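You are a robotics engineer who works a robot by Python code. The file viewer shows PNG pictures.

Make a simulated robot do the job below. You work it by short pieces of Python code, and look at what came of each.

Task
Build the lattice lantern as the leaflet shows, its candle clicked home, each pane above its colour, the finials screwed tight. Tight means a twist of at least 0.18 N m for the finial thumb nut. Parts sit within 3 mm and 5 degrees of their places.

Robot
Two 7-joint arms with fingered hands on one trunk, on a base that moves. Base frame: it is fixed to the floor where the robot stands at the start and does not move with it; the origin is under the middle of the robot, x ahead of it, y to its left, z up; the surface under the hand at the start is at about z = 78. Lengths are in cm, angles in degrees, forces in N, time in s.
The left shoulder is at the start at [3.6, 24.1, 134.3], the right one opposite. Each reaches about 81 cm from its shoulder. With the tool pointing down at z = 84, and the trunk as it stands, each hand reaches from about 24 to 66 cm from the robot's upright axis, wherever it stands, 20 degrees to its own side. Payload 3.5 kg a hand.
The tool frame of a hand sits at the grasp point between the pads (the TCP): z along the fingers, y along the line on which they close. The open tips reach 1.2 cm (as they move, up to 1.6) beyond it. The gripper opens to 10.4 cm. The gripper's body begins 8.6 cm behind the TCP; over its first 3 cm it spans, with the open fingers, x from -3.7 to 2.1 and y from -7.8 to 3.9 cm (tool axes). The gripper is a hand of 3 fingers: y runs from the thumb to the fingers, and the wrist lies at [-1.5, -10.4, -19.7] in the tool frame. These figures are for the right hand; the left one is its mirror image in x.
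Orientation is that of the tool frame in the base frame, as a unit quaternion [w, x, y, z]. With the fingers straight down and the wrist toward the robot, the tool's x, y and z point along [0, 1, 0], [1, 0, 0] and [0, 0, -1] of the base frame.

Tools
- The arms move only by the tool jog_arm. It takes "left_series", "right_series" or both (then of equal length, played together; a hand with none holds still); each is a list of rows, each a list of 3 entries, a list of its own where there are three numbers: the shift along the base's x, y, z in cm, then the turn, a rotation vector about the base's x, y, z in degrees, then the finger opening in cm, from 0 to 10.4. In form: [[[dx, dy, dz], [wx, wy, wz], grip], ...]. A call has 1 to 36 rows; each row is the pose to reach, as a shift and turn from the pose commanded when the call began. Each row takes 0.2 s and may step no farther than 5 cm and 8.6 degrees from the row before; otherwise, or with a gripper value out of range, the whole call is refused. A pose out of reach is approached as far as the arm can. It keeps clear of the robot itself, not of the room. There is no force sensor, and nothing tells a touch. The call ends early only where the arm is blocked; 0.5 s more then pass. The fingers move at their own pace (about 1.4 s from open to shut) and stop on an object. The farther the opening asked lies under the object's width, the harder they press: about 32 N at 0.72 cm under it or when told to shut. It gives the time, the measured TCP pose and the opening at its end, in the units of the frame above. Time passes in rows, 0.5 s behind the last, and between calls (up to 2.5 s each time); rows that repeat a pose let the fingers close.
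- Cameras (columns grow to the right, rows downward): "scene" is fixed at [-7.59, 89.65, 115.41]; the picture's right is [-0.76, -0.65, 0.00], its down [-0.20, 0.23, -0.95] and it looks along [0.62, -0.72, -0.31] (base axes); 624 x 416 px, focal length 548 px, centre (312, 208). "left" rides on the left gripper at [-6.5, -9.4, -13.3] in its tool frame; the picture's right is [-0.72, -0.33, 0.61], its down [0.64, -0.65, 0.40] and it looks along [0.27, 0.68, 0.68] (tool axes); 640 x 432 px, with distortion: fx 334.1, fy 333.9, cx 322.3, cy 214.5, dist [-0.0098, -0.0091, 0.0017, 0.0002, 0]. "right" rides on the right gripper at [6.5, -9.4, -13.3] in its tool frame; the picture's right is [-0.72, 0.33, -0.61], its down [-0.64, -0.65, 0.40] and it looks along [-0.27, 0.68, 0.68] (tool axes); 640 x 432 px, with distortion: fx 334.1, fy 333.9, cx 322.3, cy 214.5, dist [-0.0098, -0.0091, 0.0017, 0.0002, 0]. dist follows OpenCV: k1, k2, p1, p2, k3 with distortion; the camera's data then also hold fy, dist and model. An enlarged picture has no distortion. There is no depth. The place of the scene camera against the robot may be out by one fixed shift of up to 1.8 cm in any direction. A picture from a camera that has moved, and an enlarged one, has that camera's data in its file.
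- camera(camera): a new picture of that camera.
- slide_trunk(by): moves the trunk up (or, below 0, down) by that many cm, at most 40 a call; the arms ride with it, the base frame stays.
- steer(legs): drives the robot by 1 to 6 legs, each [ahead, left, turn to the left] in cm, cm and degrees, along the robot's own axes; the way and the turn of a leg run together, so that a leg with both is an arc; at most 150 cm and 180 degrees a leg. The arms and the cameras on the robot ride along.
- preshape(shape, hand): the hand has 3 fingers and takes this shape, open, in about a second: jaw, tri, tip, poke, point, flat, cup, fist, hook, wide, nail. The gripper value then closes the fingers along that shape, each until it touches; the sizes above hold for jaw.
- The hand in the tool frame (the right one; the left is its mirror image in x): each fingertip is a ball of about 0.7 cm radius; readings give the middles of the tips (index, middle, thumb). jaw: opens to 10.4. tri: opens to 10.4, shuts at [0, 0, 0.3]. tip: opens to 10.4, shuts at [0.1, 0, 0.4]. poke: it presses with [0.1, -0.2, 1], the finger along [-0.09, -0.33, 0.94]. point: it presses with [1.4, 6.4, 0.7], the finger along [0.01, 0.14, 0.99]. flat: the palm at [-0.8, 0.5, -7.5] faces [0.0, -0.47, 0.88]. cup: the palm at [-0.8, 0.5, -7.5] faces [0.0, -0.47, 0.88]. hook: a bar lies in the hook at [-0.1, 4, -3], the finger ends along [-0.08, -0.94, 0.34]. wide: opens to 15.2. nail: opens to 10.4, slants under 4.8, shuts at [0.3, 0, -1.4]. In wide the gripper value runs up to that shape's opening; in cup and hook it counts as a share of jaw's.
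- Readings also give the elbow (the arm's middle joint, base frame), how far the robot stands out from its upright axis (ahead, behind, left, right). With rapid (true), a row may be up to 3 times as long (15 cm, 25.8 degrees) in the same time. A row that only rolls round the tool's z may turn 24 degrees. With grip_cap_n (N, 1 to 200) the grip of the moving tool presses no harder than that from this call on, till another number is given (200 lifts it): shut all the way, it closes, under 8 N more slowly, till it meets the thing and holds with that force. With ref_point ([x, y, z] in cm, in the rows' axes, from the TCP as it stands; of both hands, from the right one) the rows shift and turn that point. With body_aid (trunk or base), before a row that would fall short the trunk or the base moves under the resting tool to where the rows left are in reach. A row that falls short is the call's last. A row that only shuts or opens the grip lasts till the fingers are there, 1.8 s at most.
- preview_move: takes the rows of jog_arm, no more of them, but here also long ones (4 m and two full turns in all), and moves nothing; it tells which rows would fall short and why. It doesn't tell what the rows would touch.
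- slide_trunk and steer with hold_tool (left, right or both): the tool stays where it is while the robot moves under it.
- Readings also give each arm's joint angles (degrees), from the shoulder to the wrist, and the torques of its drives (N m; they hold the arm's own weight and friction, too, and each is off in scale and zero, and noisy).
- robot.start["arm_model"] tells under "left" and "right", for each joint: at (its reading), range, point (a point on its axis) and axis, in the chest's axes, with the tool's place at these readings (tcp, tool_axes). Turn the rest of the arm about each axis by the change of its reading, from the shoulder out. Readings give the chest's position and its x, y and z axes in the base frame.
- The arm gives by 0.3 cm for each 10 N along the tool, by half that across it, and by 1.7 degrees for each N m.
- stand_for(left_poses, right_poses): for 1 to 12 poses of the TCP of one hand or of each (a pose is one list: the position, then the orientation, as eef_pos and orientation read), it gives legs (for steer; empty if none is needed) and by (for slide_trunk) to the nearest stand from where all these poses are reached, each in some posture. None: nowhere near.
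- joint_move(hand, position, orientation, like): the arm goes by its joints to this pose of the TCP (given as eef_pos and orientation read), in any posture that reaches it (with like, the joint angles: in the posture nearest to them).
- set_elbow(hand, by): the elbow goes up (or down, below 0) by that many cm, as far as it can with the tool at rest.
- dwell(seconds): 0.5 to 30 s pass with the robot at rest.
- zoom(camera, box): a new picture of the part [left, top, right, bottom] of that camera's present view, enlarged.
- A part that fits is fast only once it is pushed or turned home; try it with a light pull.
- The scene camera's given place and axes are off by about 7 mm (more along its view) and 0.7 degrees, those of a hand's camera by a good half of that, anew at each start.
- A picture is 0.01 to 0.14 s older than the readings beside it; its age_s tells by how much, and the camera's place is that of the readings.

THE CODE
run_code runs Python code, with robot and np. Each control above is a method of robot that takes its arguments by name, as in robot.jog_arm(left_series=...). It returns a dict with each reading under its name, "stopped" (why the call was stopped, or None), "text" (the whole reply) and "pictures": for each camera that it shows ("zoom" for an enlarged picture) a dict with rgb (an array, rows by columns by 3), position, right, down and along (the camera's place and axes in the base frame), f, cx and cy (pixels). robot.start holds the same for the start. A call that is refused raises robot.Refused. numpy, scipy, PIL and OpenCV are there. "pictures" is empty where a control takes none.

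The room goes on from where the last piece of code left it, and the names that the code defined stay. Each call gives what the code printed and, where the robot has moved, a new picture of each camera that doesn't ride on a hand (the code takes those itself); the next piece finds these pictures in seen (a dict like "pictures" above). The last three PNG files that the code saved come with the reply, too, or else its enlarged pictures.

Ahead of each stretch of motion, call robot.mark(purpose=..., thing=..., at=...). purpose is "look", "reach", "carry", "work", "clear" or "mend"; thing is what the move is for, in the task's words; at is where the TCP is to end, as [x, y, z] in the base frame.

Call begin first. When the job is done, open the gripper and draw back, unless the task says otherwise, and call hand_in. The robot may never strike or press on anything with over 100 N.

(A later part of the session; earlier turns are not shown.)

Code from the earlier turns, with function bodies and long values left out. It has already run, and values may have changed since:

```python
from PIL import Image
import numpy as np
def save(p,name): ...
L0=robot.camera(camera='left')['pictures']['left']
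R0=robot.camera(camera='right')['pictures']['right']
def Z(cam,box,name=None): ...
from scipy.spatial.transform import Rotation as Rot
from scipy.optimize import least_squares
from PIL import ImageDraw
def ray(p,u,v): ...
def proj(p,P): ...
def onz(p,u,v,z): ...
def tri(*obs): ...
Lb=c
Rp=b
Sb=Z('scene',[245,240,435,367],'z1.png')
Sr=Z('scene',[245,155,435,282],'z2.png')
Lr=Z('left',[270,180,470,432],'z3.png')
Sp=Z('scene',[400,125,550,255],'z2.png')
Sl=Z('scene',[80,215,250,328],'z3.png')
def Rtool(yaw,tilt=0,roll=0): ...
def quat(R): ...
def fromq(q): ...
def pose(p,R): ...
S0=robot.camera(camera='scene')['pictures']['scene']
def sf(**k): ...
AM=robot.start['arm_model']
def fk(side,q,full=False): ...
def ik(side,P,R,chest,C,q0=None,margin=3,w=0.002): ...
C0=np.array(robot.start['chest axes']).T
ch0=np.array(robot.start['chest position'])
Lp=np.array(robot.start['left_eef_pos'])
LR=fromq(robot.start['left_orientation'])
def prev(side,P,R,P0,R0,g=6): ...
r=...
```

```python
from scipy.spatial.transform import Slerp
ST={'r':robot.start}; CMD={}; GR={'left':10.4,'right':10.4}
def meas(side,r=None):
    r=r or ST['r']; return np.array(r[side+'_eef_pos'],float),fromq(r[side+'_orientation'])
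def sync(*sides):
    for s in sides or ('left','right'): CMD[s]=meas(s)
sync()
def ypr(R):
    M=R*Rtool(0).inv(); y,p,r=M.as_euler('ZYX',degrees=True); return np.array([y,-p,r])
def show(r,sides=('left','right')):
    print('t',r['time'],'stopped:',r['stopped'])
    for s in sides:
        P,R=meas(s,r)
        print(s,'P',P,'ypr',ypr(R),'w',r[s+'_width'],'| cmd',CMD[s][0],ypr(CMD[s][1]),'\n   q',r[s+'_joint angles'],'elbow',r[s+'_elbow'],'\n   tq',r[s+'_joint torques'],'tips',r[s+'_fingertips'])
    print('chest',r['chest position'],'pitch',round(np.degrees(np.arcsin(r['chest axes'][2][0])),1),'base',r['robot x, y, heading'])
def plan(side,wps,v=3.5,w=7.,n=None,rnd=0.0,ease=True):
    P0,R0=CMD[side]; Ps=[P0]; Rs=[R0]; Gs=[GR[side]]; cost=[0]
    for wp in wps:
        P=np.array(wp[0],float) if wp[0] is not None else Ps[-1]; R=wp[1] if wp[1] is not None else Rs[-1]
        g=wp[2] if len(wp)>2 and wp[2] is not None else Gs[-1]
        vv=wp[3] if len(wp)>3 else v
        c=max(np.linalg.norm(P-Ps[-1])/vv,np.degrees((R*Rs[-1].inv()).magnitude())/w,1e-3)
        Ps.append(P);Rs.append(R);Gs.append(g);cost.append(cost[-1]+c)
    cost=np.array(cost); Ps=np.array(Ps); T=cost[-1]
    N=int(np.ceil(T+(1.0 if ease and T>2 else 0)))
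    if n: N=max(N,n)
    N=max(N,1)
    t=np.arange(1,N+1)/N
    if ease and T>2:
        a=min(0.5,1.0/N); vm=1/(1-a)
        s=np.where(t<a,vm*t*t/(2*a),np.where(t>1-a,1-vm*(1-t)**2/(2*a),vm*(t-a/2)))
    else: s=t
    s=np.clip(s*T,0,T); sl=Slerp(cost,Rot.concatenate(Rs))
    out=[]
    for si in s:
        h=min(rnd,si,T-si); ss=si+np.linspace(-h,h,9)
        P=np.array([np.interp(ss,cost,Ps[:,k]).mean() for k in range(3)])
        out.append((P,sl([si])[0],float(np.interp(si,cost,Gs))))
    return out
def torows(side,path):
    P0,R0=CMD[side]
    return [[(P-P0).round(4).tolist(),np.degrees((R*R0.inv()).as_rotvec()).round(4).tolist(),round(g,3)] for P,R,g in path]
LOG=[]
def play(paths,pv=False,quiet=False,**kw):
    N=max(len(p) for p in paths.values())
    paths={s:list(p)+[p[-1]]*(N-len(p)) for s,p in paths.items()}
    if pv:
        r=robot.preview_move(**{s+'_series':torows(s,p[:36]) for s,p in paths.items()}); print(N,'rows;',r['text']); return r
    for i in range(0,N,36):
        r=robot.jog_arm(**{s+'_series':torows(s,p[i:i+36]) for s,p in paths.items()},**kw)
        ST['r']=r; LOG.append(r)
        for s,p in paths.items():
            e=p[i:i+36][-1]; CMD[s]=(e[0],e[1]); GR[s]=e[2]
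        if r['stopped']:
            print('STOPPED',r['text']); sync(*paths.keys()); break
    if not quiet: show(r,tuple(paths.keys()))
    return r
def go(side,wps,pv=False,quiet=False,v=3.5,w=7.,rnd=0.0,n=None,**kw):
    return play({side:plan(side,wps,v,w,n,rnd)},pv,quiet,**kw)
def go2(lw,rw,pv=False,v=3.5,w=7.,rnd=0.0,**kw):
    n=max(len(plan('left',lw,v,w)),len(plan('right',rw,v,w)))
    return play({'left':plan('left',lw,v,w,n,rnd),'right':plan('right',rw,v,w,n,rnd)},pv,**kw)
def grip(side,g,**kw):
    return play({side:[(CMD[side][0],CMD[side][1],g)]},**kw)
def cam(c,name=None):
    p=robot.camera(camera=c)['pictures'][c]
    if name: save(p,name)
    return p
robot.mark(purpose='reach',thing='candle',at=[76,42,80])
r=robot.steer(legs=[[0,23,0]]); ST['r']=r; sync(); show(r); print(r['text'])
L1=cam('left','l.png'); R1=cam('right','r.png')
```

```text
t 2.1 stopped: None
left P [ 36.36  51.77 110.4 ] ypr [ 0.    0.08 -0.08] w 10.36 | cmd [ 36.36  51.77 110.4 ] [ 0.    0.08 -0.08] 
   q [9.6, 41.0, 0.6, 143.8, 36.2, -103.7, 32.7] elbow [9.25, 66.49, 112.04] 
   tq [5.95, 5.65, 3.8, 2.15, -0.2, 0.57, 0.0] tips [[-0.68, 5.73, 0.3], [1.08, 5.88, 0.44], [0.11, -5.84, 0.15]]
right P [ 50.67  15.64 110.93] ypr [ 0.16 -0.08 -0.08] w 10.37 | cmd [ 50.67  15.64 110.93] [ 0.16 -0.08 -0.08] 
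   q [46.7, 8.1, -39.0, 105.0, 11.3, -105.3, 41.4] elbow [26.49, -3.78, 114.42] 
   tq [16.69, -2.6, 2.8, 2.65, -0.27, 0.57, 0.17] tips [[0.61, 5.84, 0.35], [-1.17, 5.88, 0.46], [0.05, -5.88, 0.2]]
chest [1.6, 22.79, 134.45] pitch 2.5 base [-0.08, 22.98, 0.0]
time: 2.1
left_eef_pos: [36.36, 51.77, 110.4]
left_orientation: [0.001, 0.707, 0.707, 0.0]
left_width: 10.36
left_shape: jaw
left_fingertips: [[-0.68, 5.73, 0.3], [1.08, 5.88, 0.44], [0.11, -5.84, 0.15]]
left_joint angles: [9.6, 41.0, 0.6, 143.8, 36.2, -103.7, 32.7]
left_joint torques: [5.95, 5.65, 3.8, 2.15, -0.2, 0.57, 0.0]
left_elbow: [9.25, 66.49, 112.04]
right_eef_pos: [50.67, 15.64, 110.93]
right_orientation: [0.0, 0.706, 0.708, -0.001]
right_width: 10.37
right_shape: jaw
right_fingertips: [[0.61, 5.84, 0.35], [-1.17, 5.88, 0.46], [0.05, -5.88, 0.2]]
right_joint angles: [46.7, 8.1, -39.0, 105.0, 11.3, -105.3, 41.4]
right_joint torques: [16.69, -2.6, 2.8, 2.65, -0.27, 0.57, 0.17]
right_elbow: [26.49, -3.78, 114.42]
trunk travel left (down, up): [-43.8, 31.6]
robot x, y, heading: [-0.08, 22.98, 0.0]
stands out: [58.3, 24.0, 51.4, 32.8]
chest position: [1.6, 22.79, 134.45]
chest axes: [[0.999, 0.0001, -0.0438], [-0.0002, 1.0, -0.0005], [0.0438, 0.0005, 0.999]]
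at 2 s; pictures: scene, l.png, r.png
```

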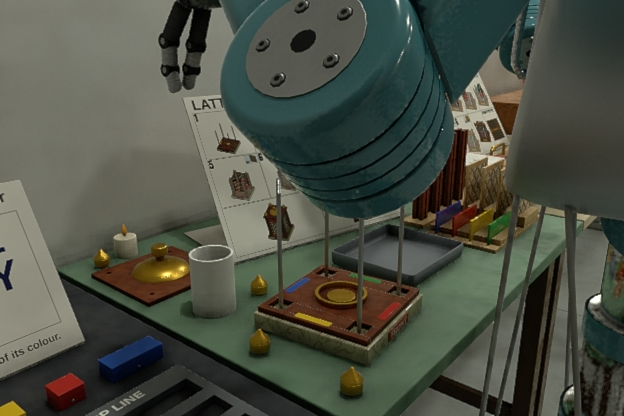

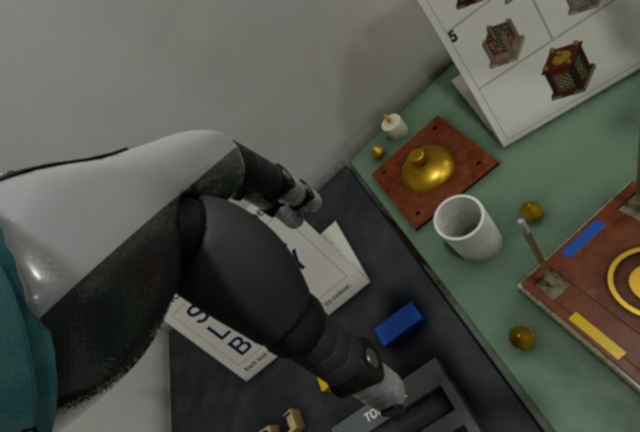

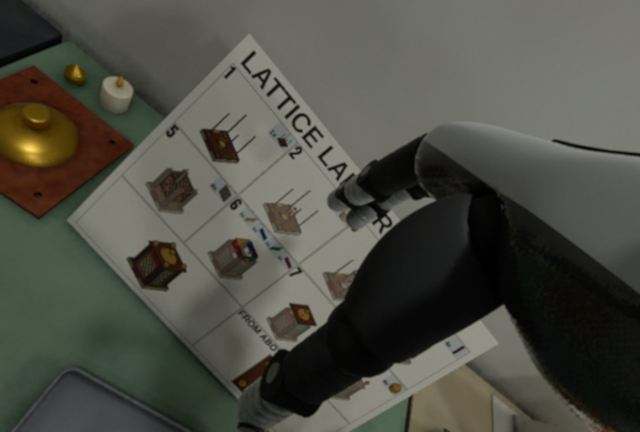

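```python
L1a=Z('left',[345,95,505,235],'z1.png')
R1a=Z('right',[0,30,170,225],'z2.png')
L1b=Z('left',[425,180,640,360],'z3.png')
```

```text
at 2 s; pictures: z1.png, z2.png, z3.png
```

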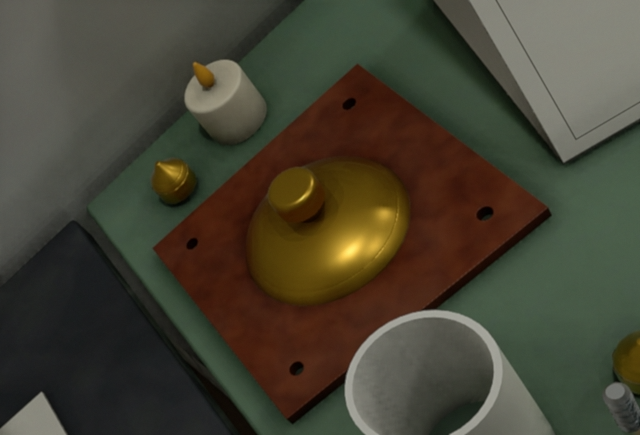

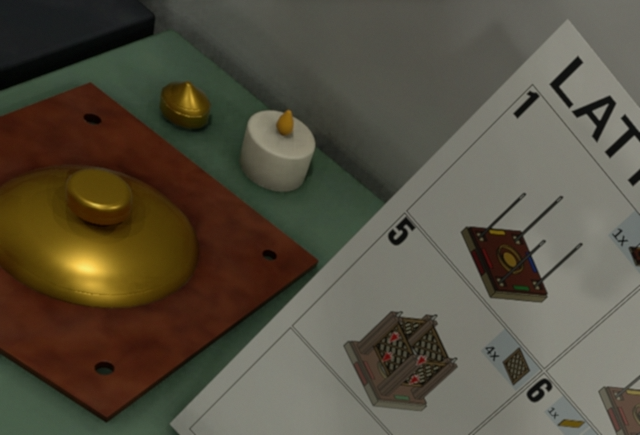

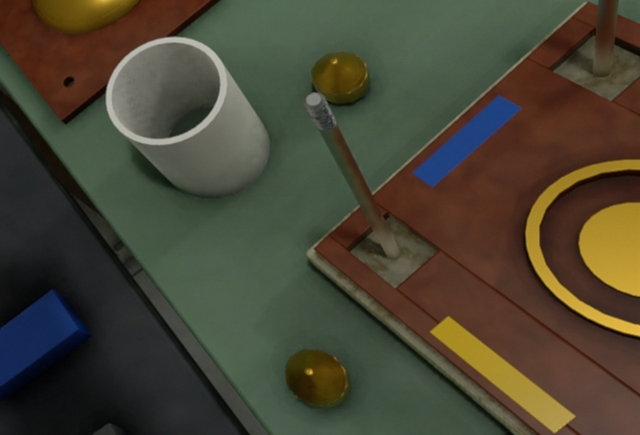

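```python
OBS=[]; CAL={c:np.zeros(6) for c in ('scene','left','right')}; PT={}; VN={}
def vkey(c,p): return (c,)+(tuple(np.round(p['position'],2)) if c!='scene' else ())
def cor(c,p,cal=None,vn=None):
    d=CAL[c] if cal is None else cal
    M=Rot.from_matrix(np.array([p['right'],p['down'],p['along']]).T).as_matrix()
    pos=np.asarray(p['position'])+M@d[:3]; M=M@Rot.from_rotvec(np.radians(d[3:])).as_matrix()
    if vn is None and cal is None: vn=VN.get(vkey(c,p))
    if vn is not None:
        pos=pos+vn[:3]; M=Rot.from_rotvec(np.radians(vn[3:])).as_matrix()@M
    q=dict(p); q.update(position=pos,right=M[:,0],down=M[:,1],along=M[:,2]); return q
def add(c,p,**pts):
    pp={k:v for k,v in p.items() if k!='rgb'}
    OBS.append((c,pp,dict(pts)))
def BA(sv=(0.05,0.07),verbose=True,extra=None):
    names=sorted({n for c,p,d in OBS for n in d}); 
    names=[n for n in names if len({vkey(c,p) for c,p,d in OBS if n in d})>=2]
    for n in names:
        if n not in PT: PT[n]=tri(*[(cor(c,p),*d[n]) for c,p,d in OBS if n in d])[0]
    vs=sorted({vkey(c,p) for c,p,d in OBS if c!='scene'}); cs=['scene','left','right']
    x0=np.r_[np.concatenate([CAL[c] for c in cs]),np.concatenate([VN.get(v,np.zeros(6)) for v in vs]),np.concatenate([PT[n] for n in names])]
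    pri=np.r_[[1.2]*3,[.7]*3,[.4]*3,[.4]*3,[.4]*3,[.4]*3,np.tile([sv[0]]*3+[sv[1]]*3,len(vs))]
    k=18+6*len(vs); idx={n:i for i,n in enumerate(names)}
    def f(x,det=False):
        X=x[k:].reshape(-1,3); res=[x[:k]/pri]; D=[]
        for c,p,d in OBS:
            ns=[n for n in d if n in idx]
            if not ns: continue
            vn=None if c=='scene' else x[18+6*vs.index(vkey(c,p)):][:6]
            q=cor(c,p,x[6*cs.index(c):][:6],vn)
            e=proj(q,X[[idx[n] for n in ns]])-np.array([d[n] for n in ns]); res.append(e.ravel()/1.0)
            if det: D+= [(c,n,ee.round(1)) for n,ee in zip(ns,e) if np.linalg.norm(ee)>2.5]
        if extra: res.append(np.asarray(extra({n:X[i] for n,i in idx.items()})))
        return D if det else np.concatenate(res)
    s=least_squares(f,x0,loss='soft_l1',f_scale=2.0)
    x=s.x; cov=np.linalg.inv(s.jac.T@s.jac); sd=np.sqrt(np.diag(cov))
    for i,c in enumerate(cs): CAL[c]=x[6*i:6*i+6]
    for i,v in enumerate(vs): VN[v]=x[18+6*i:24+6*i]
    for n,i in idx.items(): PT[n]=x[k+3*i:k+3*i+3]
    if verbose:
        for i,c in enumerate(cs): print(c,CAL[c],'sd',sd[6*i:6*i+6])
        print('rms',np.sqrt(np.mean(s.fun[k:]**2)).round(2),'outliers',f(x,True))
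        print({n:PT[n].round(2).tolist() for n in names})
add('scene',Sl,h1=(329,134),h2=(107,213),h3=(264,290),c1=(337,114),c2=(41,217),c3=(253,323),flame=(160,35),f4=(77,127),knob=(291,112))
add('left',Lr,h1=(266,54),h2=(193,119),h4=(310,129),c1=(273,33),c4=(335,131),knob=(223,110),A=(204,343))
add('left',L1a,h1=(349,103),h2=(192,243),h3=(296,368),h4=(485,213),c1=(358,64),c2=(153,247),c3=(290,417),c4=(548,209),flame=(195,62),f4=(158,163),knob=(292,188))
add('right',R1a,h1=(269,255),h2=(92,118),h4=(104,368),c1=(318,262),c2=(90,83),c4=(106,414),flame=(290,109),f4=(189,83),knob=(98,189))
add('scene',Sr,A=(109,77),B=(269,18),D=(522,53),C=(385,123))
add('scene',Sb,b1=(196,125),b2=(213,128),b3=(132,167),b4=(149,172),g1=(353,110),g2=(341,117),g3=(451,133),g4=(441,141),y1=(179,238),y2=(161,248),y3=(287,273),y4=(274,284),disc=(316,182),f1=(46,114),f2=(49,292))
add('left',Lb,B=(57,39),D=(352,411),b1=(162,153),b2=(173,169),b3=(83,224),b4=(95,241),g1=(327,172),g2=(310,187),g3=(431,282),g4=(413,297),disc=(234,346),f1=(47,85),y1=(84,384),y2=(68,397))
add('left',L1b,A=(315,100),b1=(500,95),b2=(521,107),b3=(413,174),b4=(433,187),y1=(448,316),y2=(430,331),y3=(576,416),y4=(558,432),f1=(334,61),f2=(309,371))
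add('scene',Sp,p1=(146,51),p2=(191,37),bc=(146,318))
add('right',Rp,p1=(301,293),p2=(496,398),bc=(38,349))
add('scene',S0,TL=(183,97),TR=(360,84)); add('left',L0,TL=(265,89)); add('right',R0,TR=(346,217)); add('right',R1,TL=(249,34),TR=(498,343))
BA()
cS=lambda p:cor('scene',p); cL=lambda p:cor('left',p); cR=lambda p:cor('right',p)
print('candle top',tri((cS(Sl),165,79),(cL(L1a),213,86),(cR(R1a),281,135)))
print('chimney top',tri((cS(Sl),482,141),(cL(L1b),167,90)))
print('table corner',tri((cL(L1a),89,208),(cR(R1a),172,31)))
```

```text
scene [ 0.64 -0.97  1.15 -0.36 -0.47  0.44] sd [0.39 0.48 0.46 0.29 0.19 0.26]
left [-0.34  0.36 -0.45  0.11 -0.24  0.09] sd [0.32 0.33 0.36 0.24 0.25 0.2 ]
right [ 0.01  0.04  0.73 -0.   -0.41  0.39] sd [0.32 0.31 0.39 0.28 0.31 0.25]
rms 0.69 outliers [('scene', 'y1', array([-2.5, -0.5])), ('right', 'TR', array([ 2. , -2.5])), ('right', 'TR', array([-4.8,  1.5]))]
{'A': [38.22, 41.93, 98.41], 'B': [39.91, 30.5, 98.3], 'D': [28.44, 28.86, 98.26], 'TL': [72.61, 29.75, 104.56], 'TR': [63.51, -10.6, 104.09], 'b1': [41.15, 34.07, 81.23], 'b2': [40.23, 33.98, 81.34], 'b3': [40.39, 39.07, 81.39], 'b4': [39.48, 38.93, 81.39], 'bc': [42.75, -3.0, 78.72], 'c1': [71.84, 35.42, 78.76], 'c2': [71.61, 50.94, 78.95], 'c3': [56.13, 50.57, 78.92], 'c4': [56.34, 35.25, 78.79], 'disc': [33.26, 35.57, 81.63], 'f1': [47.16, 37.48, 81.19], 'f2': [35.85, 48.32, 81.37], 'f4': [74.47, 47.36, 81.25], 'flame': [75.87, 42.0, 83.86], 'g1': [36.8, 28.42, 81.25], 'g2': [36.69, 29.37, 81.26], 'g3': [31.89, 27.74, 81.34], 'g4': [31.78, 28.62, 81.31], 'h1': [69.83, 37.35, 78.9], 'h2': [69.66, 48.96, 79.01], 'h3': [58.11, 48.78, 78.99], 'h4': [58.23, 37.18, 78.95], 'knob': [63.86, 43.01, 83.31], 'p1': [45.45, -6.14, 94.54], 'p2': [45.56, -11.83, 94.53], 'y1': [34.84, 42.4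, 81.44], 'y2': [34.74, 43.38, 81.45], 'y3': [29.93, 41.68, 81.38], 'y4': [29.78, 42.56, 81.37]}
candle top (array([75.74, 42.05, 81.64]), [0.03, 0.01, 0.04])
chimney top (array([48.63, 44.71, 86.63]), [0.06, 0.06])
table corner (array([79.6 , 52.91, 77.9 ]), [0.02, 0.02])
at 2 s; pictures: none, as the robot has not moved
```

```python
def chest():
    r=ST['r']; return np.array(r['chest position']),Rot.from_matrix(np.array(r['chest axes']).T).as_matrix()
def ikw(side,P,R,q0=None,dz=0,dx=0):
    ch,C=chest(); ch=ch+[dx,0,dz]
    q,e=ik(side,P,R,ch,C,np.array(ST['r'][side+'_joint angles']) if q0 is None else q0,margin=1)
    pts=fk(side,q,True)[2]
    return q.round(0),round(e,2),(C@pts[3]+ch).round(1)
for P,y in [([42,12,116],70),([42,12,120],70),([42,12,120],90),([44,10,122],80),([40,8,118],70)]:
    print(P,y,ikw('right',P,Rtool(y)),ikw('right',P,Rtool(y,15)))
print(ikw('left',[70,43,115],Rtool(-15,10)))
r=go2([([70,43,115],Rtool(-15,10),6.0)],[([42,12,120],Rtool(70,10),None)],pv=True)
```

```text
[42, 12, 116] 70 (array([  45.,   18.,  -20.,  114.,   63., -108.,  -16.]), 0.0, array([ 25.1,  -9.5, 114.7])) (array([ 34.,  18.,  -9., 118.,  67., -98., -24.]), 0.0, array([ 21.2, -10. , 111.3]))
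[42, 12, 120] 70 (array([  51.,   15.,  -18.,  113.,   65., -114.,  -13.]), 0.0, array([ 27.3,  -8.4, 116.8])) (array([  41.,   16.,   -8.,  118.,   69., -104.,  -19.]), 0.0, array([ 23.8,  -9.2, 113.2]))
[42, 12, 120] 90 (array([  55.,   16.,  -20.,  104.,   77., -114.,  -30.]), 0.0, array([ 28.3,  -8.7, 118.6])) (array([  46.,   10.,   -5.,  105.,   77., -114.,  -36.]), 0.0, array([ 26.1,  -6.5, 114.7]))
[44, 10, 122] 80 (array([  57.,   18.,  -18.,  103.,   74., -114.,  -24.]), 0.0, array([ 28.8,  -9.6, 119.8])) (array([  48.,   13.,   -3.,  106.,   74., -112.,  -30.]), 0.0, array([ 26.6,  -7.9, 115.8]))
[40, 8, 118] 70 (array([  44.,   21.,  -12.,  119.,   69., -114.,  -15.]), 0.0, array([ 24.5, -11.4, 114.9])) (array([  34.,   19.,   -0.,  122.,   72., -106.,  -23.]), 0.0, array([ 20.8, -10.9, 111.4]))
(array([ 65.,  11., -20.,  58.,  28., -69.,  -4.]), 0.0, array([ 31.2,  51.8, 122.9]))
12 rows; every row is in reach
left fingertips at the last pose, as now bent (base frame): [[75.4, 40.8, 115.7], [75.9, 42.4, 115.6], [64.4, 44.4, 113.7]]
right fingertips at the last pose, as now bent (base frame): [[43.4, 17.6, 120.7], [45.1, 17.1, 120.6], [40.0, 6.5, 118.7]]
at 2 s; pictures: scene
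```

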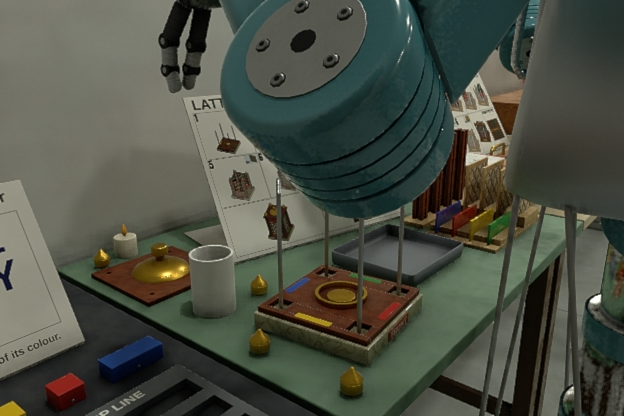

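```python
robot.mark(purpose='reach',thing='candle',at=[75.8,42,80.5])
r=go2([([70,45,115],Rtool(-20,10),6.0)],[([42,12,120],Rtool(70,10),None)])
L2=cam('left','l.png'); R2=cam('right','r.png')
```

```text
t 4.9 stopped: None
left P [ 69.8   44.86 114.98] ypr [-19.94   9.55   0.03] w 5.77 | cmd [ 70.  45. 115.] [-20.  10.  -0.] 
   q [67.0, 15.9, -23.8, 54.6, 38.8, -67.3, -10.0] elbow [31.18, 54.05, 124.03] 
   tq [16.62, 1.46, 2.95, 3.98, 0.1, 0.77, 0.1] tips [[-0.58, 3.67, 0.45], [1.09, 3.62, 0.38], [0.03, -3.52, 0.33]]
right P [ 41.83  11.98 120.02] ypr [69.87 10.11  0.16] w 10.37 | cmd [ 42.  12. 120.] [70. 10.  0.] 
   q [48.4, 29.3, -22.5, 117.1, 76.4, -93.0, -11.6] elbow [24.52, -15.07, 117.35] 
   tq [15.49, 0.48, 3.62, 1.44, 0.08, 0.99, 0.11] tips [[0.61, 5.84, 0.35], [-1.17, 5.88, 0.46], [0.05, -5.88, 0.2]]
chest [1.62, 22.83, 134.33] pitch 2.5 base [-0.08, 23.02, 0.0]
at 5 s; pictures: scene, l.png, r.png
```

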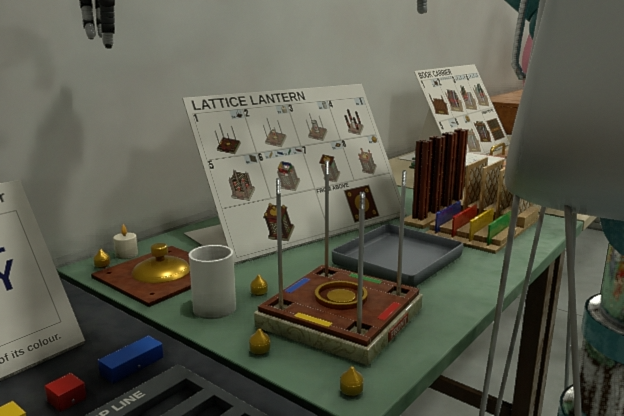

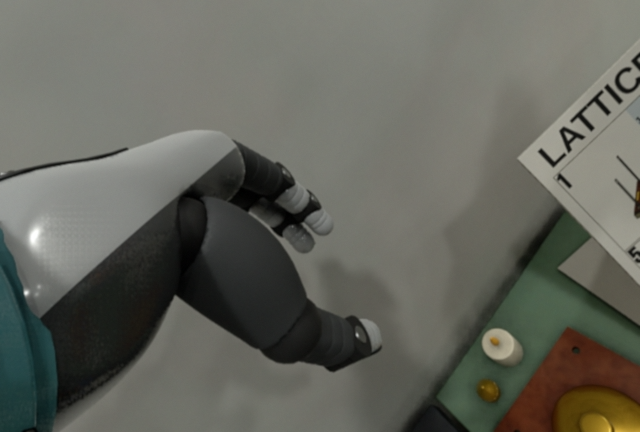

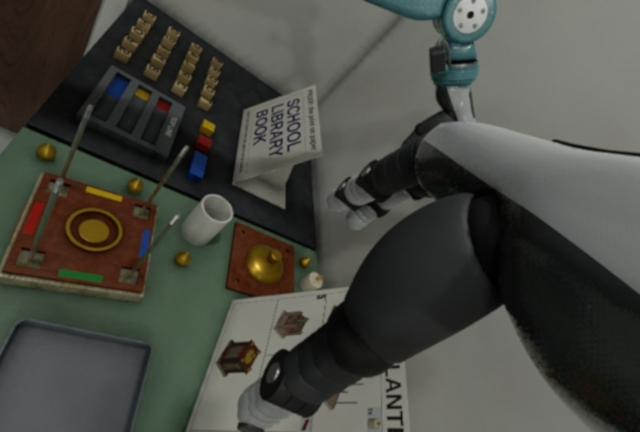

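```python
print('wall foot',onz(cR(R2),325,87,0),onz(cR(R2),398,17,0))
R2a=Z('right',[0,95,240,305],'z1.png')
R2b=Z('right',[380,0,540,140],'z2.png')
L2a=Z('left',[440,300,640,432],'z3.png')
S2a=Z('scene',[50,0,154,69])
```

```text
wall foot [170.66 357.22   0.  ] [ 653.11 1510.17    0.  ]
at 5 s; pictures: z1.png, z2.png, z3.png
```

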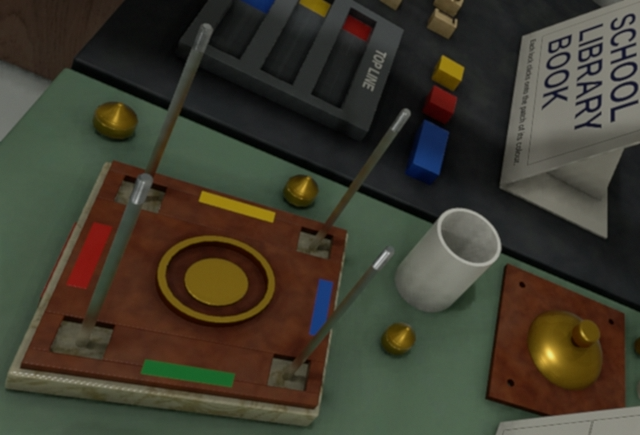

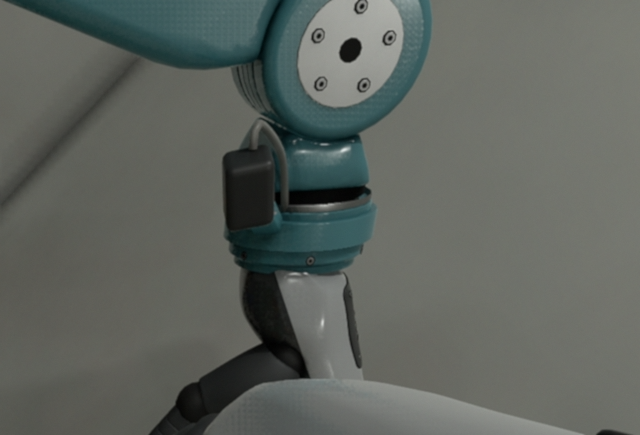

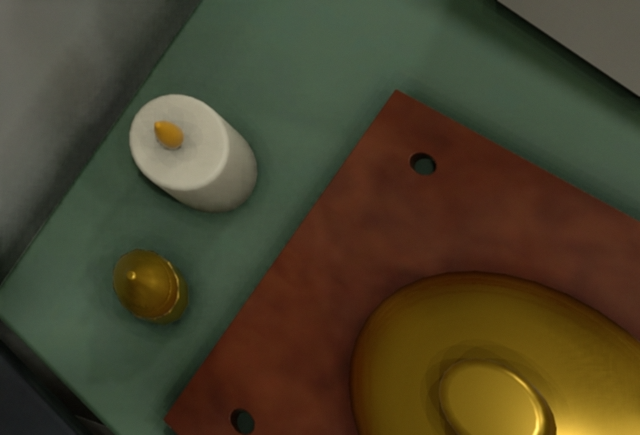

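```python
add('right',R2a,C=(206,29),A=(405,114),B=(389,252),D=(145,181),disc=(216,282),y1=(276,210),y3=(201,191),y4=(198,204),y2=(273,223),g1=(236,374),g2=(233,387),g3=(144,359),g4=(141,374),f2=(301,177),f1=(401,329),h3=(522,285),h4=(511,382),h2=(611,321),c3=(507,264),knob=(587,331))
OBS[-1][2].update(y1=(273,223),y2=(276,210),y3=(198,204),y4=(201,191),g1=(233,387),g2=(236,374),g3=(141,374),g4=(144,359))
add('left',L2a,flame=(156,123),f4=(132,275),h1=(424,164),h2=(243,421),c1=(397,89),c2=(164,420))
def extra(X):
    r=[]
    for grp in (['b1','b2','b3','b4','g1','g2','g3','g4','y1','y2','y3','y4'],['h1','h2','h3','h4','c1','c2','c3','c4'],['A','B','C','D'],['f1','f2','f4']):
        z=np.array([X[n][2] for n in grp if n in X]); r+=list((z-z.mean())/0.02)
    r+=list((X['A']+X['D']-X['B']-X['C'])[:2]/0.02)
    r+=[(np.linalg.norm(X['A']-X['D'])-np.linalg.norm(X['B']-X['C']))/0.02,(np.linalg.norm(X['A']-X['B'])-np.linalg.norm(X['A']-X['C']))/0.02]
    r+=list(((X['A']+X['D'])/2-X['disc'])[:2]/0.02)
    return r
BA(extra=extra)
def draw(p,name,pts=(),lines=(),scale=1,col=(255,0,0)):
    im=Image.fromarray(np.asarray(p['rgb']).astype(np.uint8))
    if scale!=1: im=im.resize((im.width*scale,im.height*scale),Image.BICUBIC)
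    d=ImageDraw.Draw(im)
    for P in pts:
        u,v=(proj(p,P)[0]+0.5)*scale-0.5; d.line([u-4,v,u+4,v],fill=(0,255,255)); d.line([u,v-4,u,v+4],fill=(0,255,255))
    for L in lines:
        uv=(proj(p,L)+0.5)*scale-0.5; d.line([tuple(x) for x in uv],fill=col)
    im.save(name)
def circ(c,r,ax=(0,0,1),n=48):
    ax=np.array(ax,float); ax/=np.linalg.norm(ax); a=np.cross(ax,[1,0.01,0.02]); a/=np.linalg.norm(a); b=np.cross(ax,a)
    t=np.linspace(0,2*np.pi,n+1); return np.asarray(c)+r*(np.outer(np.cos(t),a)+np.outer(np.sin(t),b))
P,R=meas('left'); T=lambda v:P+R.apply(v)
W=np.array([1.5,-10.4,-19.7]); a7=np.array([0,.67,.742])
draw(cR(R2b),'z1.png',pts=[T(W+k*a7) for k in (0,4,8,12,16)]+[T([-6.5,-9.4,-13.3])],lines=[circ(T(W+k*a7),3.7,R.apply(a7)) for k in (8,)]+[circ(T(W),4.2,T(W)-R2b['position'])])
draw(cS(S2a),'z2.png',pts=[T(t) for t in ST['r']['left_fingertips']],lines=[circ(T(t),0.7,T(t)-S2a['position']) for t in ST['r']['left_fingertips']])
tips=ST['r']['left_fingertips']
L2b=Z('left',[260,170,420,390]); draw(cL(L2b),'z3.png',pts=[T(t) for t in tips],lines=[circ(T(t),0.7,T(t)-L2b['position']) for t in tips])
```

```text
scene [ 0.76 -0.36  1.43  0.12 -0.49  0.22] sd [0.25 0.34 0.28 0.09 0.13 0.08]
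left [-0.23  0.34 -0.37  0.36 -0.05 -0.27] sd [0.19 0.22 0.21 0.12 0.11 0.11]
right [ 0.15 -0.11  0.74 -0.14 -0.01  0.  ] sd [0.23 0.16 0.19 0.13 0.13 0.13]
rms 0.97 outliers [('scene', 'y1', array([-2.9, -0.1])), ('right', 'TR', array([ 2.1, -2.9])), ('right', 'TR', array([-6.1,  1.7])), ('right', 'y2', array([-0.9,  3. ])), ('right', 'f2', array([6.8, 0.5])), ('right', 'f1', array([ 6.2, -0.7]))]
{'A': [38.36, 41.66, 98.23], 'B': [40.01, 30.21, 98.23], 'C': [26.91, 40.01, 98.23], 'D': [28.56, 28.56, 98.22], 'TL': [72.81, 29.56, 104.6], 'TR': [63.64, -10.74, 104.47], 'b1': [41.29, 33.67, 81.22], 'b2': [40.4, 33.56, 81.24], 'b3': [40.56, 38.65, 81.24], 'b4': [39.65, 38.52, 81.24], 'bc': [42.95, -3.44, 78.97], 'c1': [72.08, 34.99, 78.77], 'c2': [71.84, 50.55, 78.78], 'c3': [56.28, 50.18, 78.77], 'c4': [56.53, 34.81, 78.78], 'disc': [33.45, 35.12, 81.49], 'f1': [47.3, 37.06, 81.11], 'f2': [35.98, 47.92, 81.12], 'f4': [74.7, 46.99, 81.12], 'flame': [76.09, 41.65, 83.78], 'g1': [36.98, 28.01, 81.23], 'g2': [36.87, 28.96, 81.23], 'g3': [32.07, 27.31, 81.24], 'g4': [31.93, 28.21, 81.24], 'h1': [70.08, 36.92, 78.79], 'h2': [69.92, 48.55, 78.79], 'h3': [58.34, 48.36, 78.78], 'h4': [58.48, 36.77, 78.79], 'knob': [64.07, 42.63, 83.18], 'p1': [45.63, -6.42, 94.84], 'p2': [45.74, -12.1, 94.88], 'y1': [35.01, 41.98, 81.24], 'y2': [34.9, 42.98, 81.25], 'y3': [30.07, 41.26, 81.23], 'y4': [29.9, 42.18, 81.23]}
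at 5 s; pictures: z1.png, z2.png, z3.png
```

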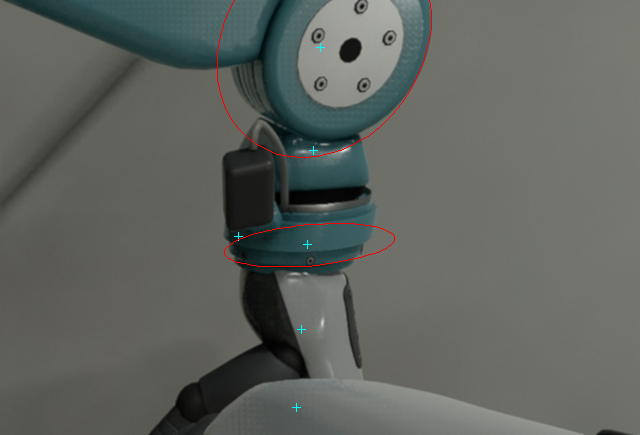

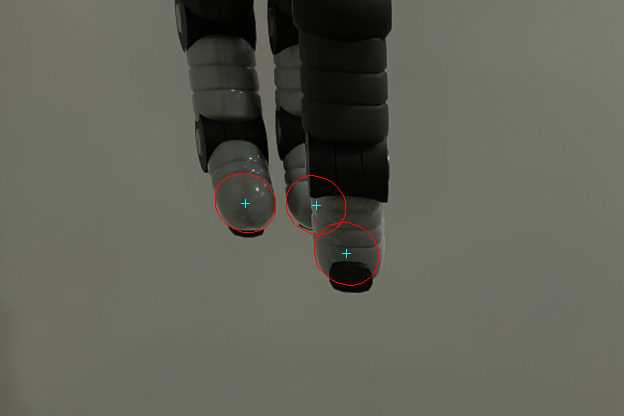

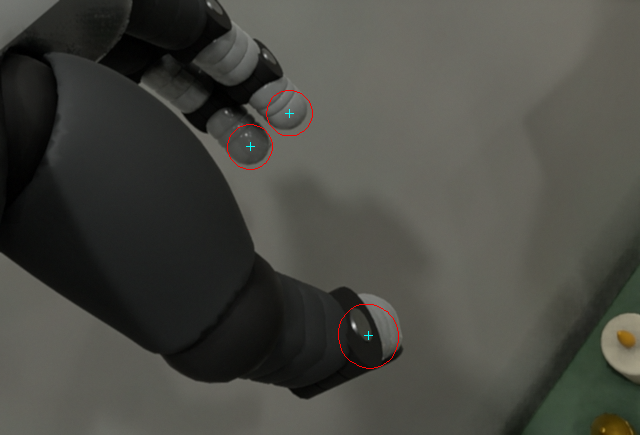

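```python
robot.mark(purpose='reach',thing='candle',at=[76,41.7,80.8])
r=robot.set_elbow(hand='right',by=13); ST['r']=r; show(r,('right',))
if r['right_elbow'][2]>127:
    r=robot.slide_trunk(by=-26); ST['r']=r; sync(); show(r); print(r['trunk travel left (down, up)'])
    L3=cam('left','l.png'); R3=cam('right','r.png')
```

```text
t 6.4 stopped: None
right P [ 41.88  11.98 119.98] ypr [69.78 10.03 -0.08] w 10.36 | cmd [ 42.  12. 120.] [70. 10.  0.] 
   q [79.4, 53.4, -67.1, 117.3, 95.2, -57.7, -8.7] elbow [23.49, -24.16, 130.75] 
   tq [14.46, 0.63, 5.44, 0.13, 0.22, 0.84, 0.05] tips [[0.61, 5.84, 0.35], [-1.17, 5.88, 0.46], [0.05, -5.88, 0.2]]
chest [1.62, 22.73, 134.12] pitch 2.6 base [-0.08, 23.02, 0.0]
t 10.2 stopped: None
left P [70.08 44.87 89.04] ypr [-19.95   9.61   0.13] w 6.05 | cmd [70.08 44.87 89.04] [-19.95   9.61   0.13] 
   q [64.8, 20.7, -17.8, 83.6, 35.6, -79.9, -1.7] elbow [34.66, 56.74, 91.97] 
   tq [14.91, 1.24, 3.42, 3.3, 0.15, 0.65, -0.02] tips [[-0.58, 3.67, 0.45], [1.11, 3.77, 0.42], [0.02, -3.82, 0.23]]
right P [41.97 12.05 94.09] ypr [69.64 10.15 -0.04] w 10.36 | cmd [41.97 12.05 94.09] [69.64 10.15 -0.04] 
   q [70.6, 52.9, -42.2, 133.8, 86.8, -70.4, 2.4] elbow [28.28, -24.1, 98.76] 
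   tq [11.85, 1.92, 3.96, 0.07, 0.01, 0.99, 0.01] tips [[0.61, 5.84, 0.35], [-1.17, 5.88, 0.46], [0.05, -5.88, 0.2]]
chest [8.9, 22.76, 108.5] pitch 14.2 base [-0.08, 23.02, 0.0]
[-17.8, 57.6]
at 10 s; pictures: scene, l.png, r.png
```

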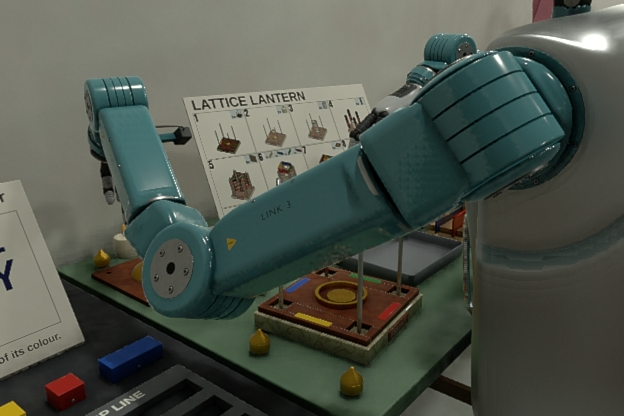

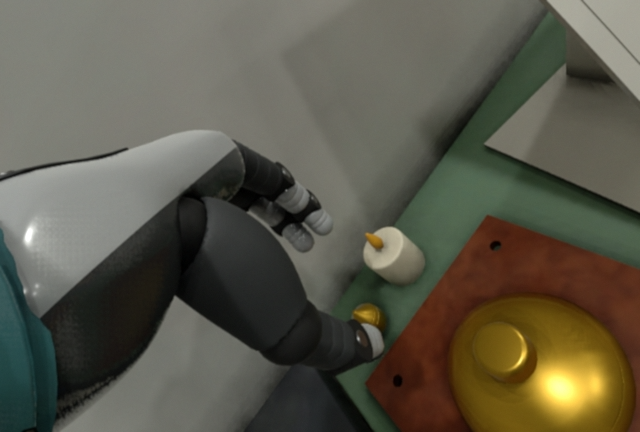

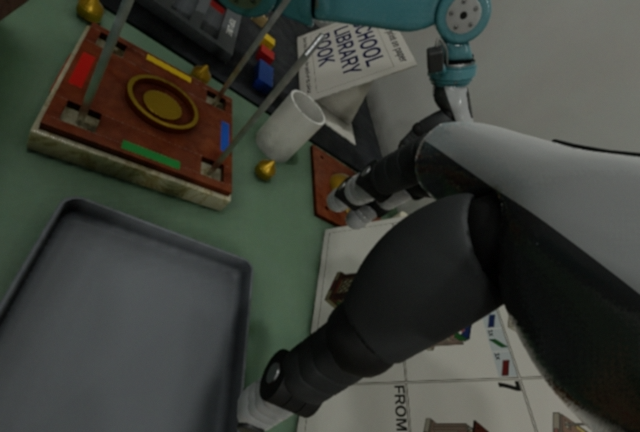

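```python
L3a=Z('left',[340,195,520,410],'z1.png')
R3a=Z('right',[20,0,340,215],'z2.png')
L3b=Z('left',[345,215,451,287],'z3.png')
```

```text
at 10 s; pictures: z1.png, z2.png, z3.png
```

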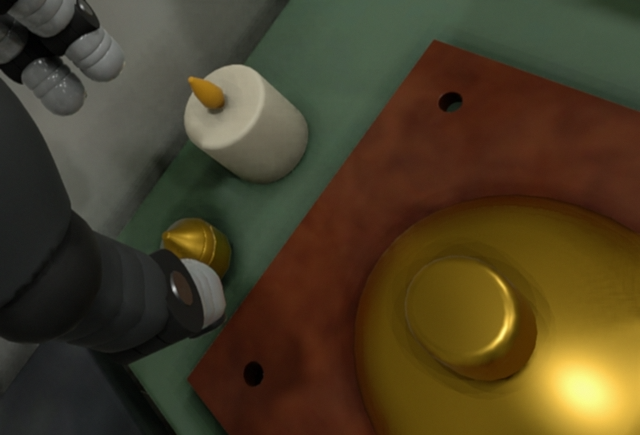

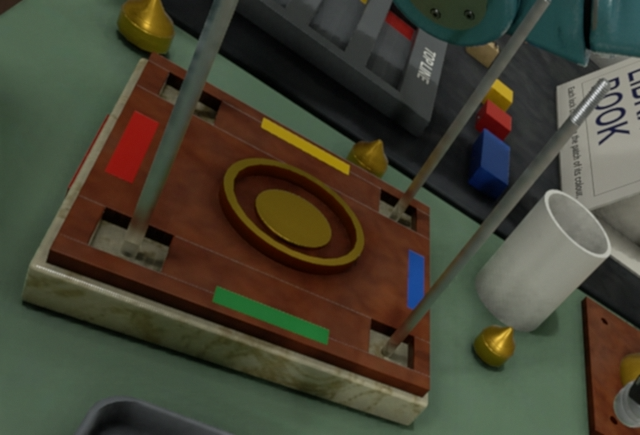

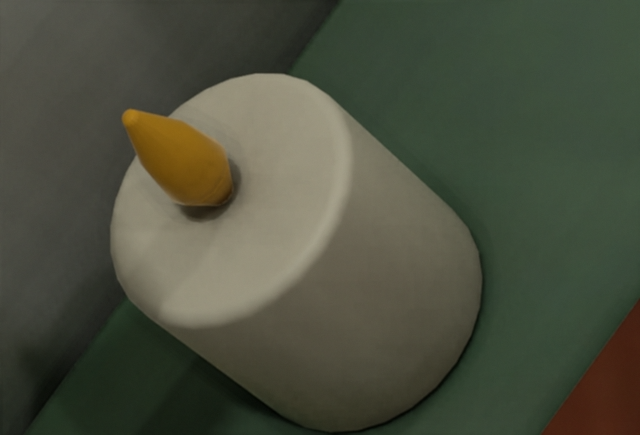

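```python
for o in OBS:
    if o[0]=='right' and 'f1' in o[2]: o[2].pop('f1'); o[2].pop('f2')
add('left',L3a,flame=(189,77),f4=(163,238),h1=(451,102),h2=(253,373),c1=(435,40),c2=(188,380))
add('right',R3a,B=(604,83),disc=(294,218),g1=(327,344),g2=(329,330),g3=(212,302),g4=(218,286),y1=(348,175),y2=(351,165),y3=(261,127),y4=(265,117),b1=(422,309),b2=(407,308),b3=(423,252),b4=(409,250),f1=(511,327),f2=(380,140),h3=(604,321))
OBS[-1][2].update(b1=(421,310),b2=(407,308),b3=(423,253),b4=(409,250))
BA(extra=extra,verbose=True)
def cyl(c,r,z0,z1): return [circ([c[0],c[1],z0],r),circ([c[0],c[1],z1],r)]
c=PT['flame']
draw(cL(L3b),'z1.png',pts=[c],lines=cyl(c,1.9,78.1,81.6))
c=PT['disc']
ch=tri((cS(Sl),482,141),(cL(L1b),167,90),(cR(R3a),577,226),(cR(R2a),468,237)); print(ch); ch=ch[0]
draw(cR(R3a),'z2.png',lines=cyl(c,1.9,81.2,81.5)+cyl(c,3.7,81.2,82)+[circ([c[0],c[1],82],3.15)]+cyl(ch,3,78.1,ch[2]),scale=2)
draw(cS(Sl),'z3.png',lines=cyl(PT['flame'],1.9,78.1,81.6)+cyl(ch,3,78.1,ch[2])+cyl(PT['f4'],1.3,78.1,79.6)+cyl(PT['knob'],1.3,81.9,83.2),scale=2)
```

```text
scene [ 0.87 -0.55  1.6   0.09 -0.51  0.21] sd [0.23 0.3  0.22 0.09 0.12 0.07]
left [-0.17  0.25 -0.42  0.28 -0.06 -0.27] sd [0.18 0.19 0.18 0.11 0.1  0.11]
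right [ 0.21 -0.03  0.74 -0.04 -0.12 -0.01] sd [0.21 0.14 0.17 0.11 0.11 0.11]
rms 0.82 outliers [('scene', 'y1', array([-2.8, -0. ])), ('right', 'TR', array([ 2.2, -3.3])), ('right', 'TR', array([-5.4,  1.9])), ('right', 'y2', array([-0.5,  3. ])), ('left', 'f4', array([ 2.5, -2.3])), ('right', 'b1', array([1.1, 2.8])), ('right', 'b3', array([-0.2,  2.5]))]
{'A': [38.3, 41.57, 98.37], 'B': [39.96, 30.16, 98.37], 'C': [26.89, 39.92, 98.36], 'D': [28.55, 28.5, 98.36], 'TL': [72.64, 29.54, 104.7], 'TR': [63.6, -10.7, 104.53], 'b1': [41.2, 33.65, 81.42], 'b2': [40.34, 33.5, 81.41], 'b3': [40.48, 38.61, 81.43], 'b4': [39.59, 38.45, 81.42], 'bc': [42.94, -3.44, 79.12], 'c1': [71.89, 34.98, 78.97], 'c2': [71.63, 50.48, 78.97], 'c3': [56.14, 50.11, 78.97], 'c4': [56.41, 34.78, 78.97], 'disc': [33.41, 35.05, 81.66], 'f1': [47.23, 37.03, 81.31], 'f2': [35.94, 47.83, 81.32], 'f4': [74.48, 46.97, 81.32], 'flame': [75.89, 41.61, 83.97], 'g1': [36.95, 27.97, 81.41], 'g2': [36.83, 28.91, 81.41], 'g3': [32.04, 27.25, 81.42], 'g4': [31.91, 28.18, 81.43], 'h1': [69.9, 36.9, 78.99], 'h2': [69.73, 48.48, 78.99], 'h3': [58.19, 48.28, 78.98], 'h4': [58.35, 36.73, 78.98], 'knob': [63.92, 42.58, 83.36], 'p1': [45.6, -6.43, 94.95], 'p2': [45.73, -12.07, 94.99], 'y1': [34.96, 41.9, 81.42], 'y2': [34.86, 42.9, 81.43], 'y3': [30.04, 41.18, 81.41], 'y4': [29.88, 42.11, 81.42]}
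(array([48.72, 44.28, 86.58]), [0.09, 0.05, 0.12, 0.11])
at 10 s; pictures: z1.png, z2.png, z3.png
```

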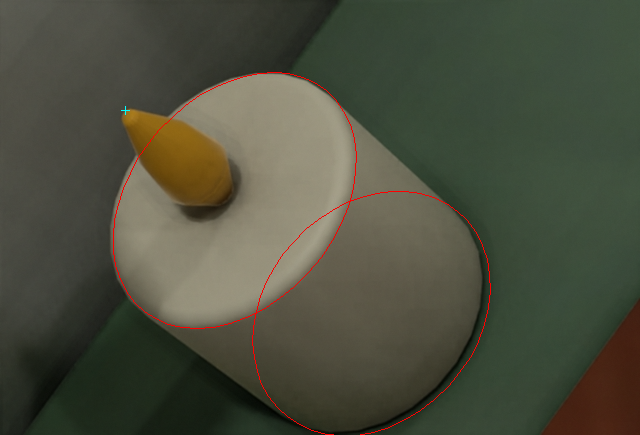

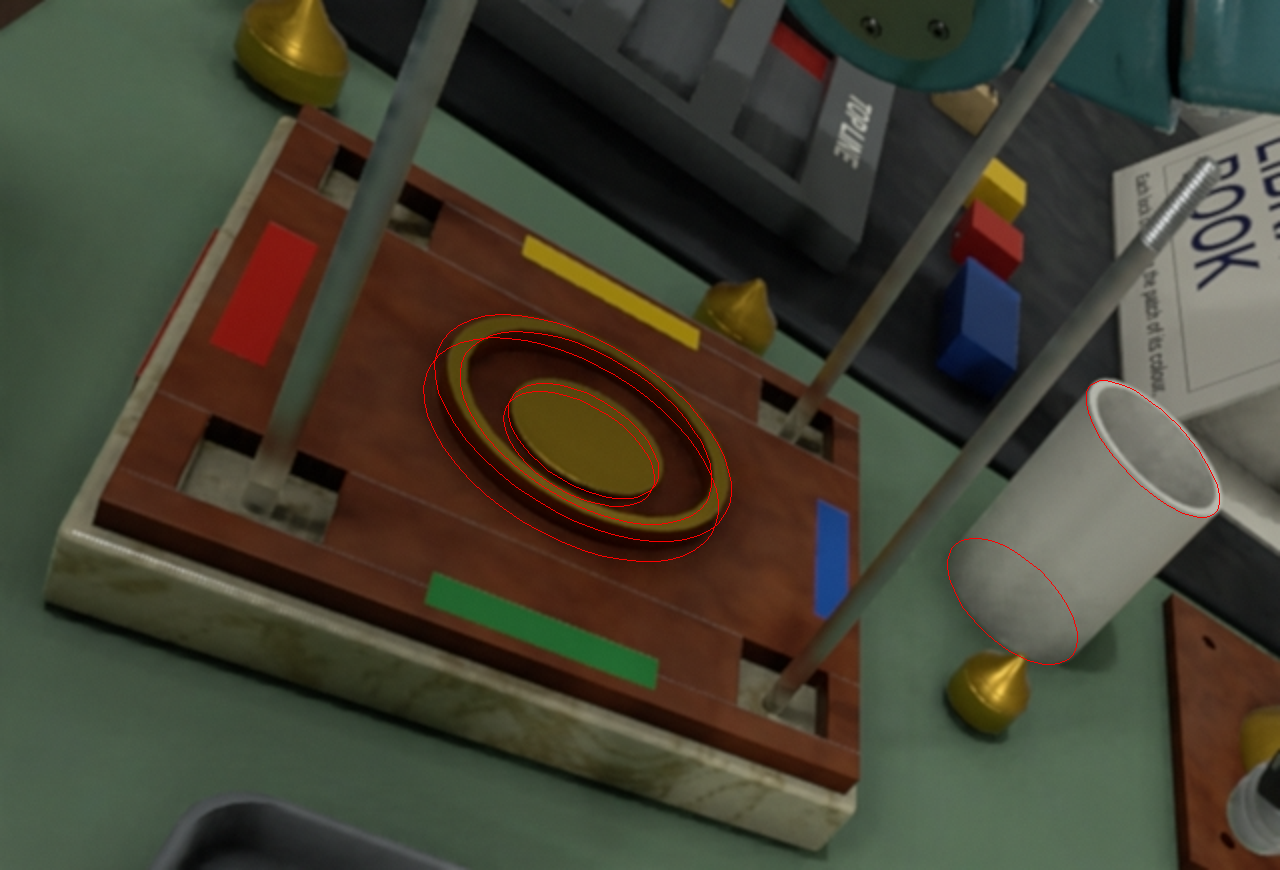

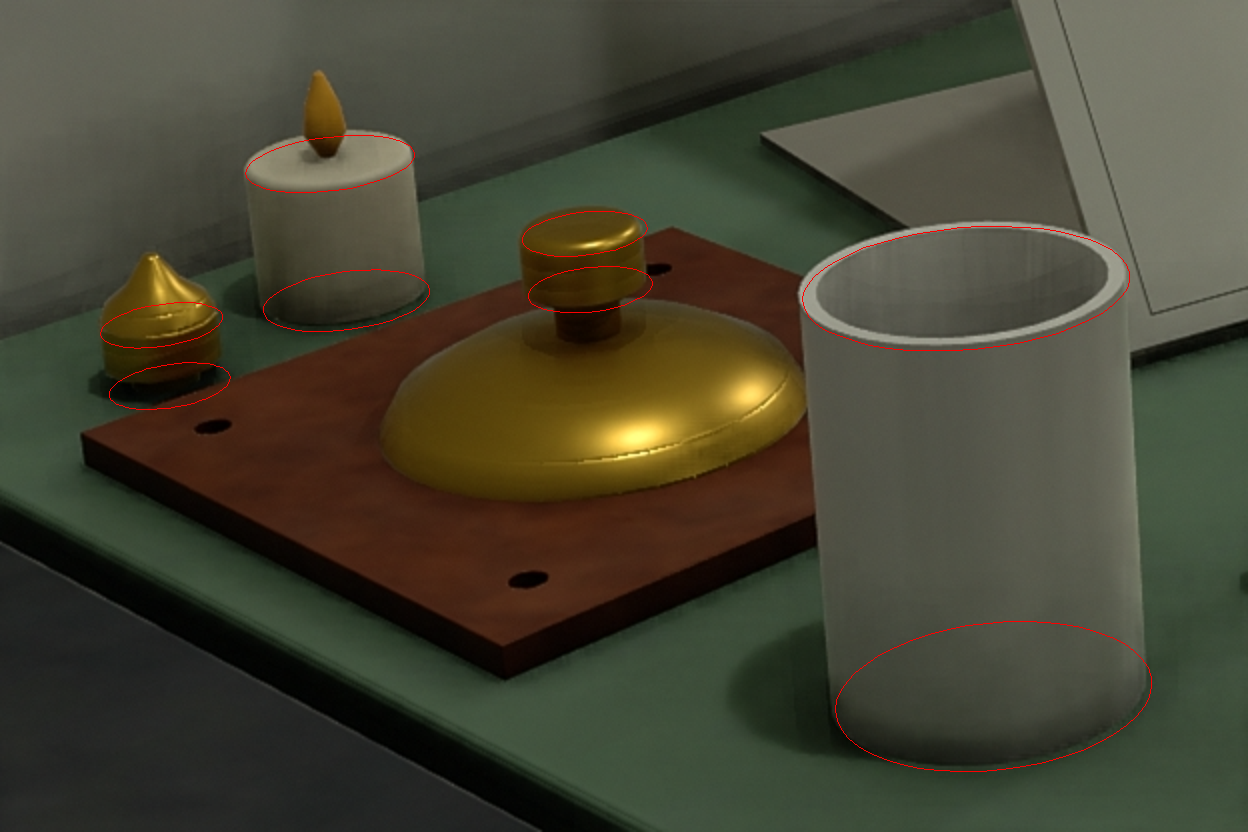

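```python
def enh(p,name,box=None,lo=None,hi=None,scale=1):
    a=np.asarray(p['rgb']).astype(float)
    lo=np.percentile(a,2) if lo is None else lo; hi=np.percentile(a,98) if hi is None else hi
    im=Image.fromarray(np.clip((a-lo)/(hi-lo)*255,0,255).astype(np.uint8))
    if scale!=1: im=im.resize((im.width*scale,im.height*scale),Image.BICUBIC)
    im.save(name)
enh(L2,'z1.png',lo=60,hi=130); enh(L3,'z2.png',lo=60,hi=130)
print(tri((cL(L2),510,80),(cL(L3),283,55)))
for u,v in [(283,55),(355,170)]:
    o,d=ray(cL(L3),u,v); print([(o+d*(x-o[0])/d[0]).round(1).tolist() for x in (80,82,85)], [proj(cL(L2),o+d*(x-o[0])/d[0])[0].round(0).tolist() for x in (80,82,85)])
```

```text
(array([ 77.31,  29.82, 101.43]), [8.22, 8.22])
[[80.0, 35.6, 95.8], [82.0, 34.9, 95.4], [85.0, 34.0, 94.8]] [[451.0, 237.0], [442.0, 228.0], [431.0, 216.0]]
[[80.0, 37.8, 85.6], [82.0, 37.4, 84.3], [85.0, 36.7, 82.3]] [[476.0, 290.0], [469.0, 283.0], [461.0, 275.0]]
at 10 s; pictures: z1.png, z2.png
```

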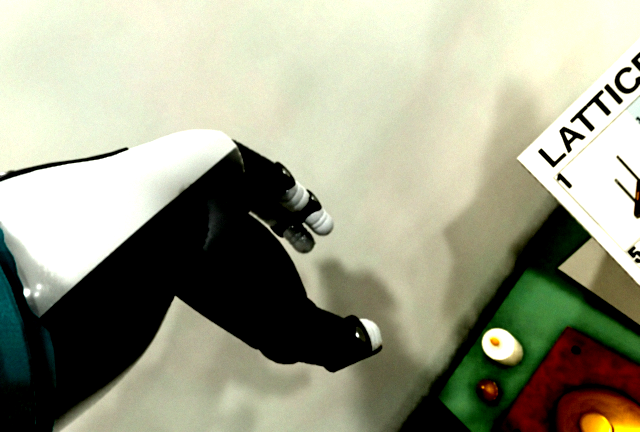

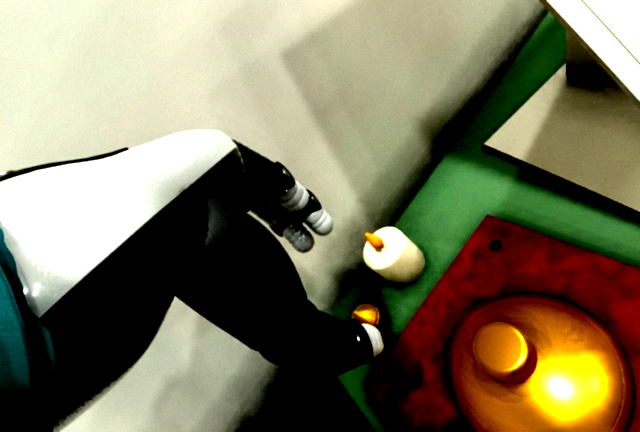

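```python
robot.mark(purpose='reach',thing='candle',at=[75.8,41.5,80.9])
Rc=Rtool(-15,10)
wps=[([75.8,41.5,86.0],Rc,5.2,2.5),([75.8,41.5,80.9],Rc,5.2,1.5)]
r=go('left',wps,pv=True,rnd=0.7)
if 'every row' in r['text']:
    r=go('left',wps,rnd=0.7)
    L4=cam('left'); L4a=Z('left',[250,170,430,350],'z1.png'); S4=Z('scene',[70,190,174,280],'z2.png')
```

```text
8 rows; every row is in reach
left fingertips at the last pose, as now bent (base frame): [[79.1, 40.0, 81.1], [79.6, 41.6, 81.1], [72.1, 42.5, 79.8]]
t 12.1 stopped: None
left P [75.61 41.68 80.85] ypr [-15.16  10.26  -0.19] w 5.15 | cmd [75.8 41.5 80.9] [-15.  10.  -0.] 
   q [66.8, 11.8, -22.0, 61.1, 27.3, -61.2, -1.7] elbow [35.77, 51.94, 92.19] 
   tq [15.76, 0.6, 2.71, 4.44, 0.06, 0.8, 0.09] tips [[-0.62, 3.3, 0.36], [1.14, 3.36, 0.45], [0.03, -3.3, 0.24]]
chest [8.89, 22.76, 108.5] pitch 14.2 base [-0.08, 23.02, 0.0]
at 12 s; pictures: scene, z1.png, z2.png
```

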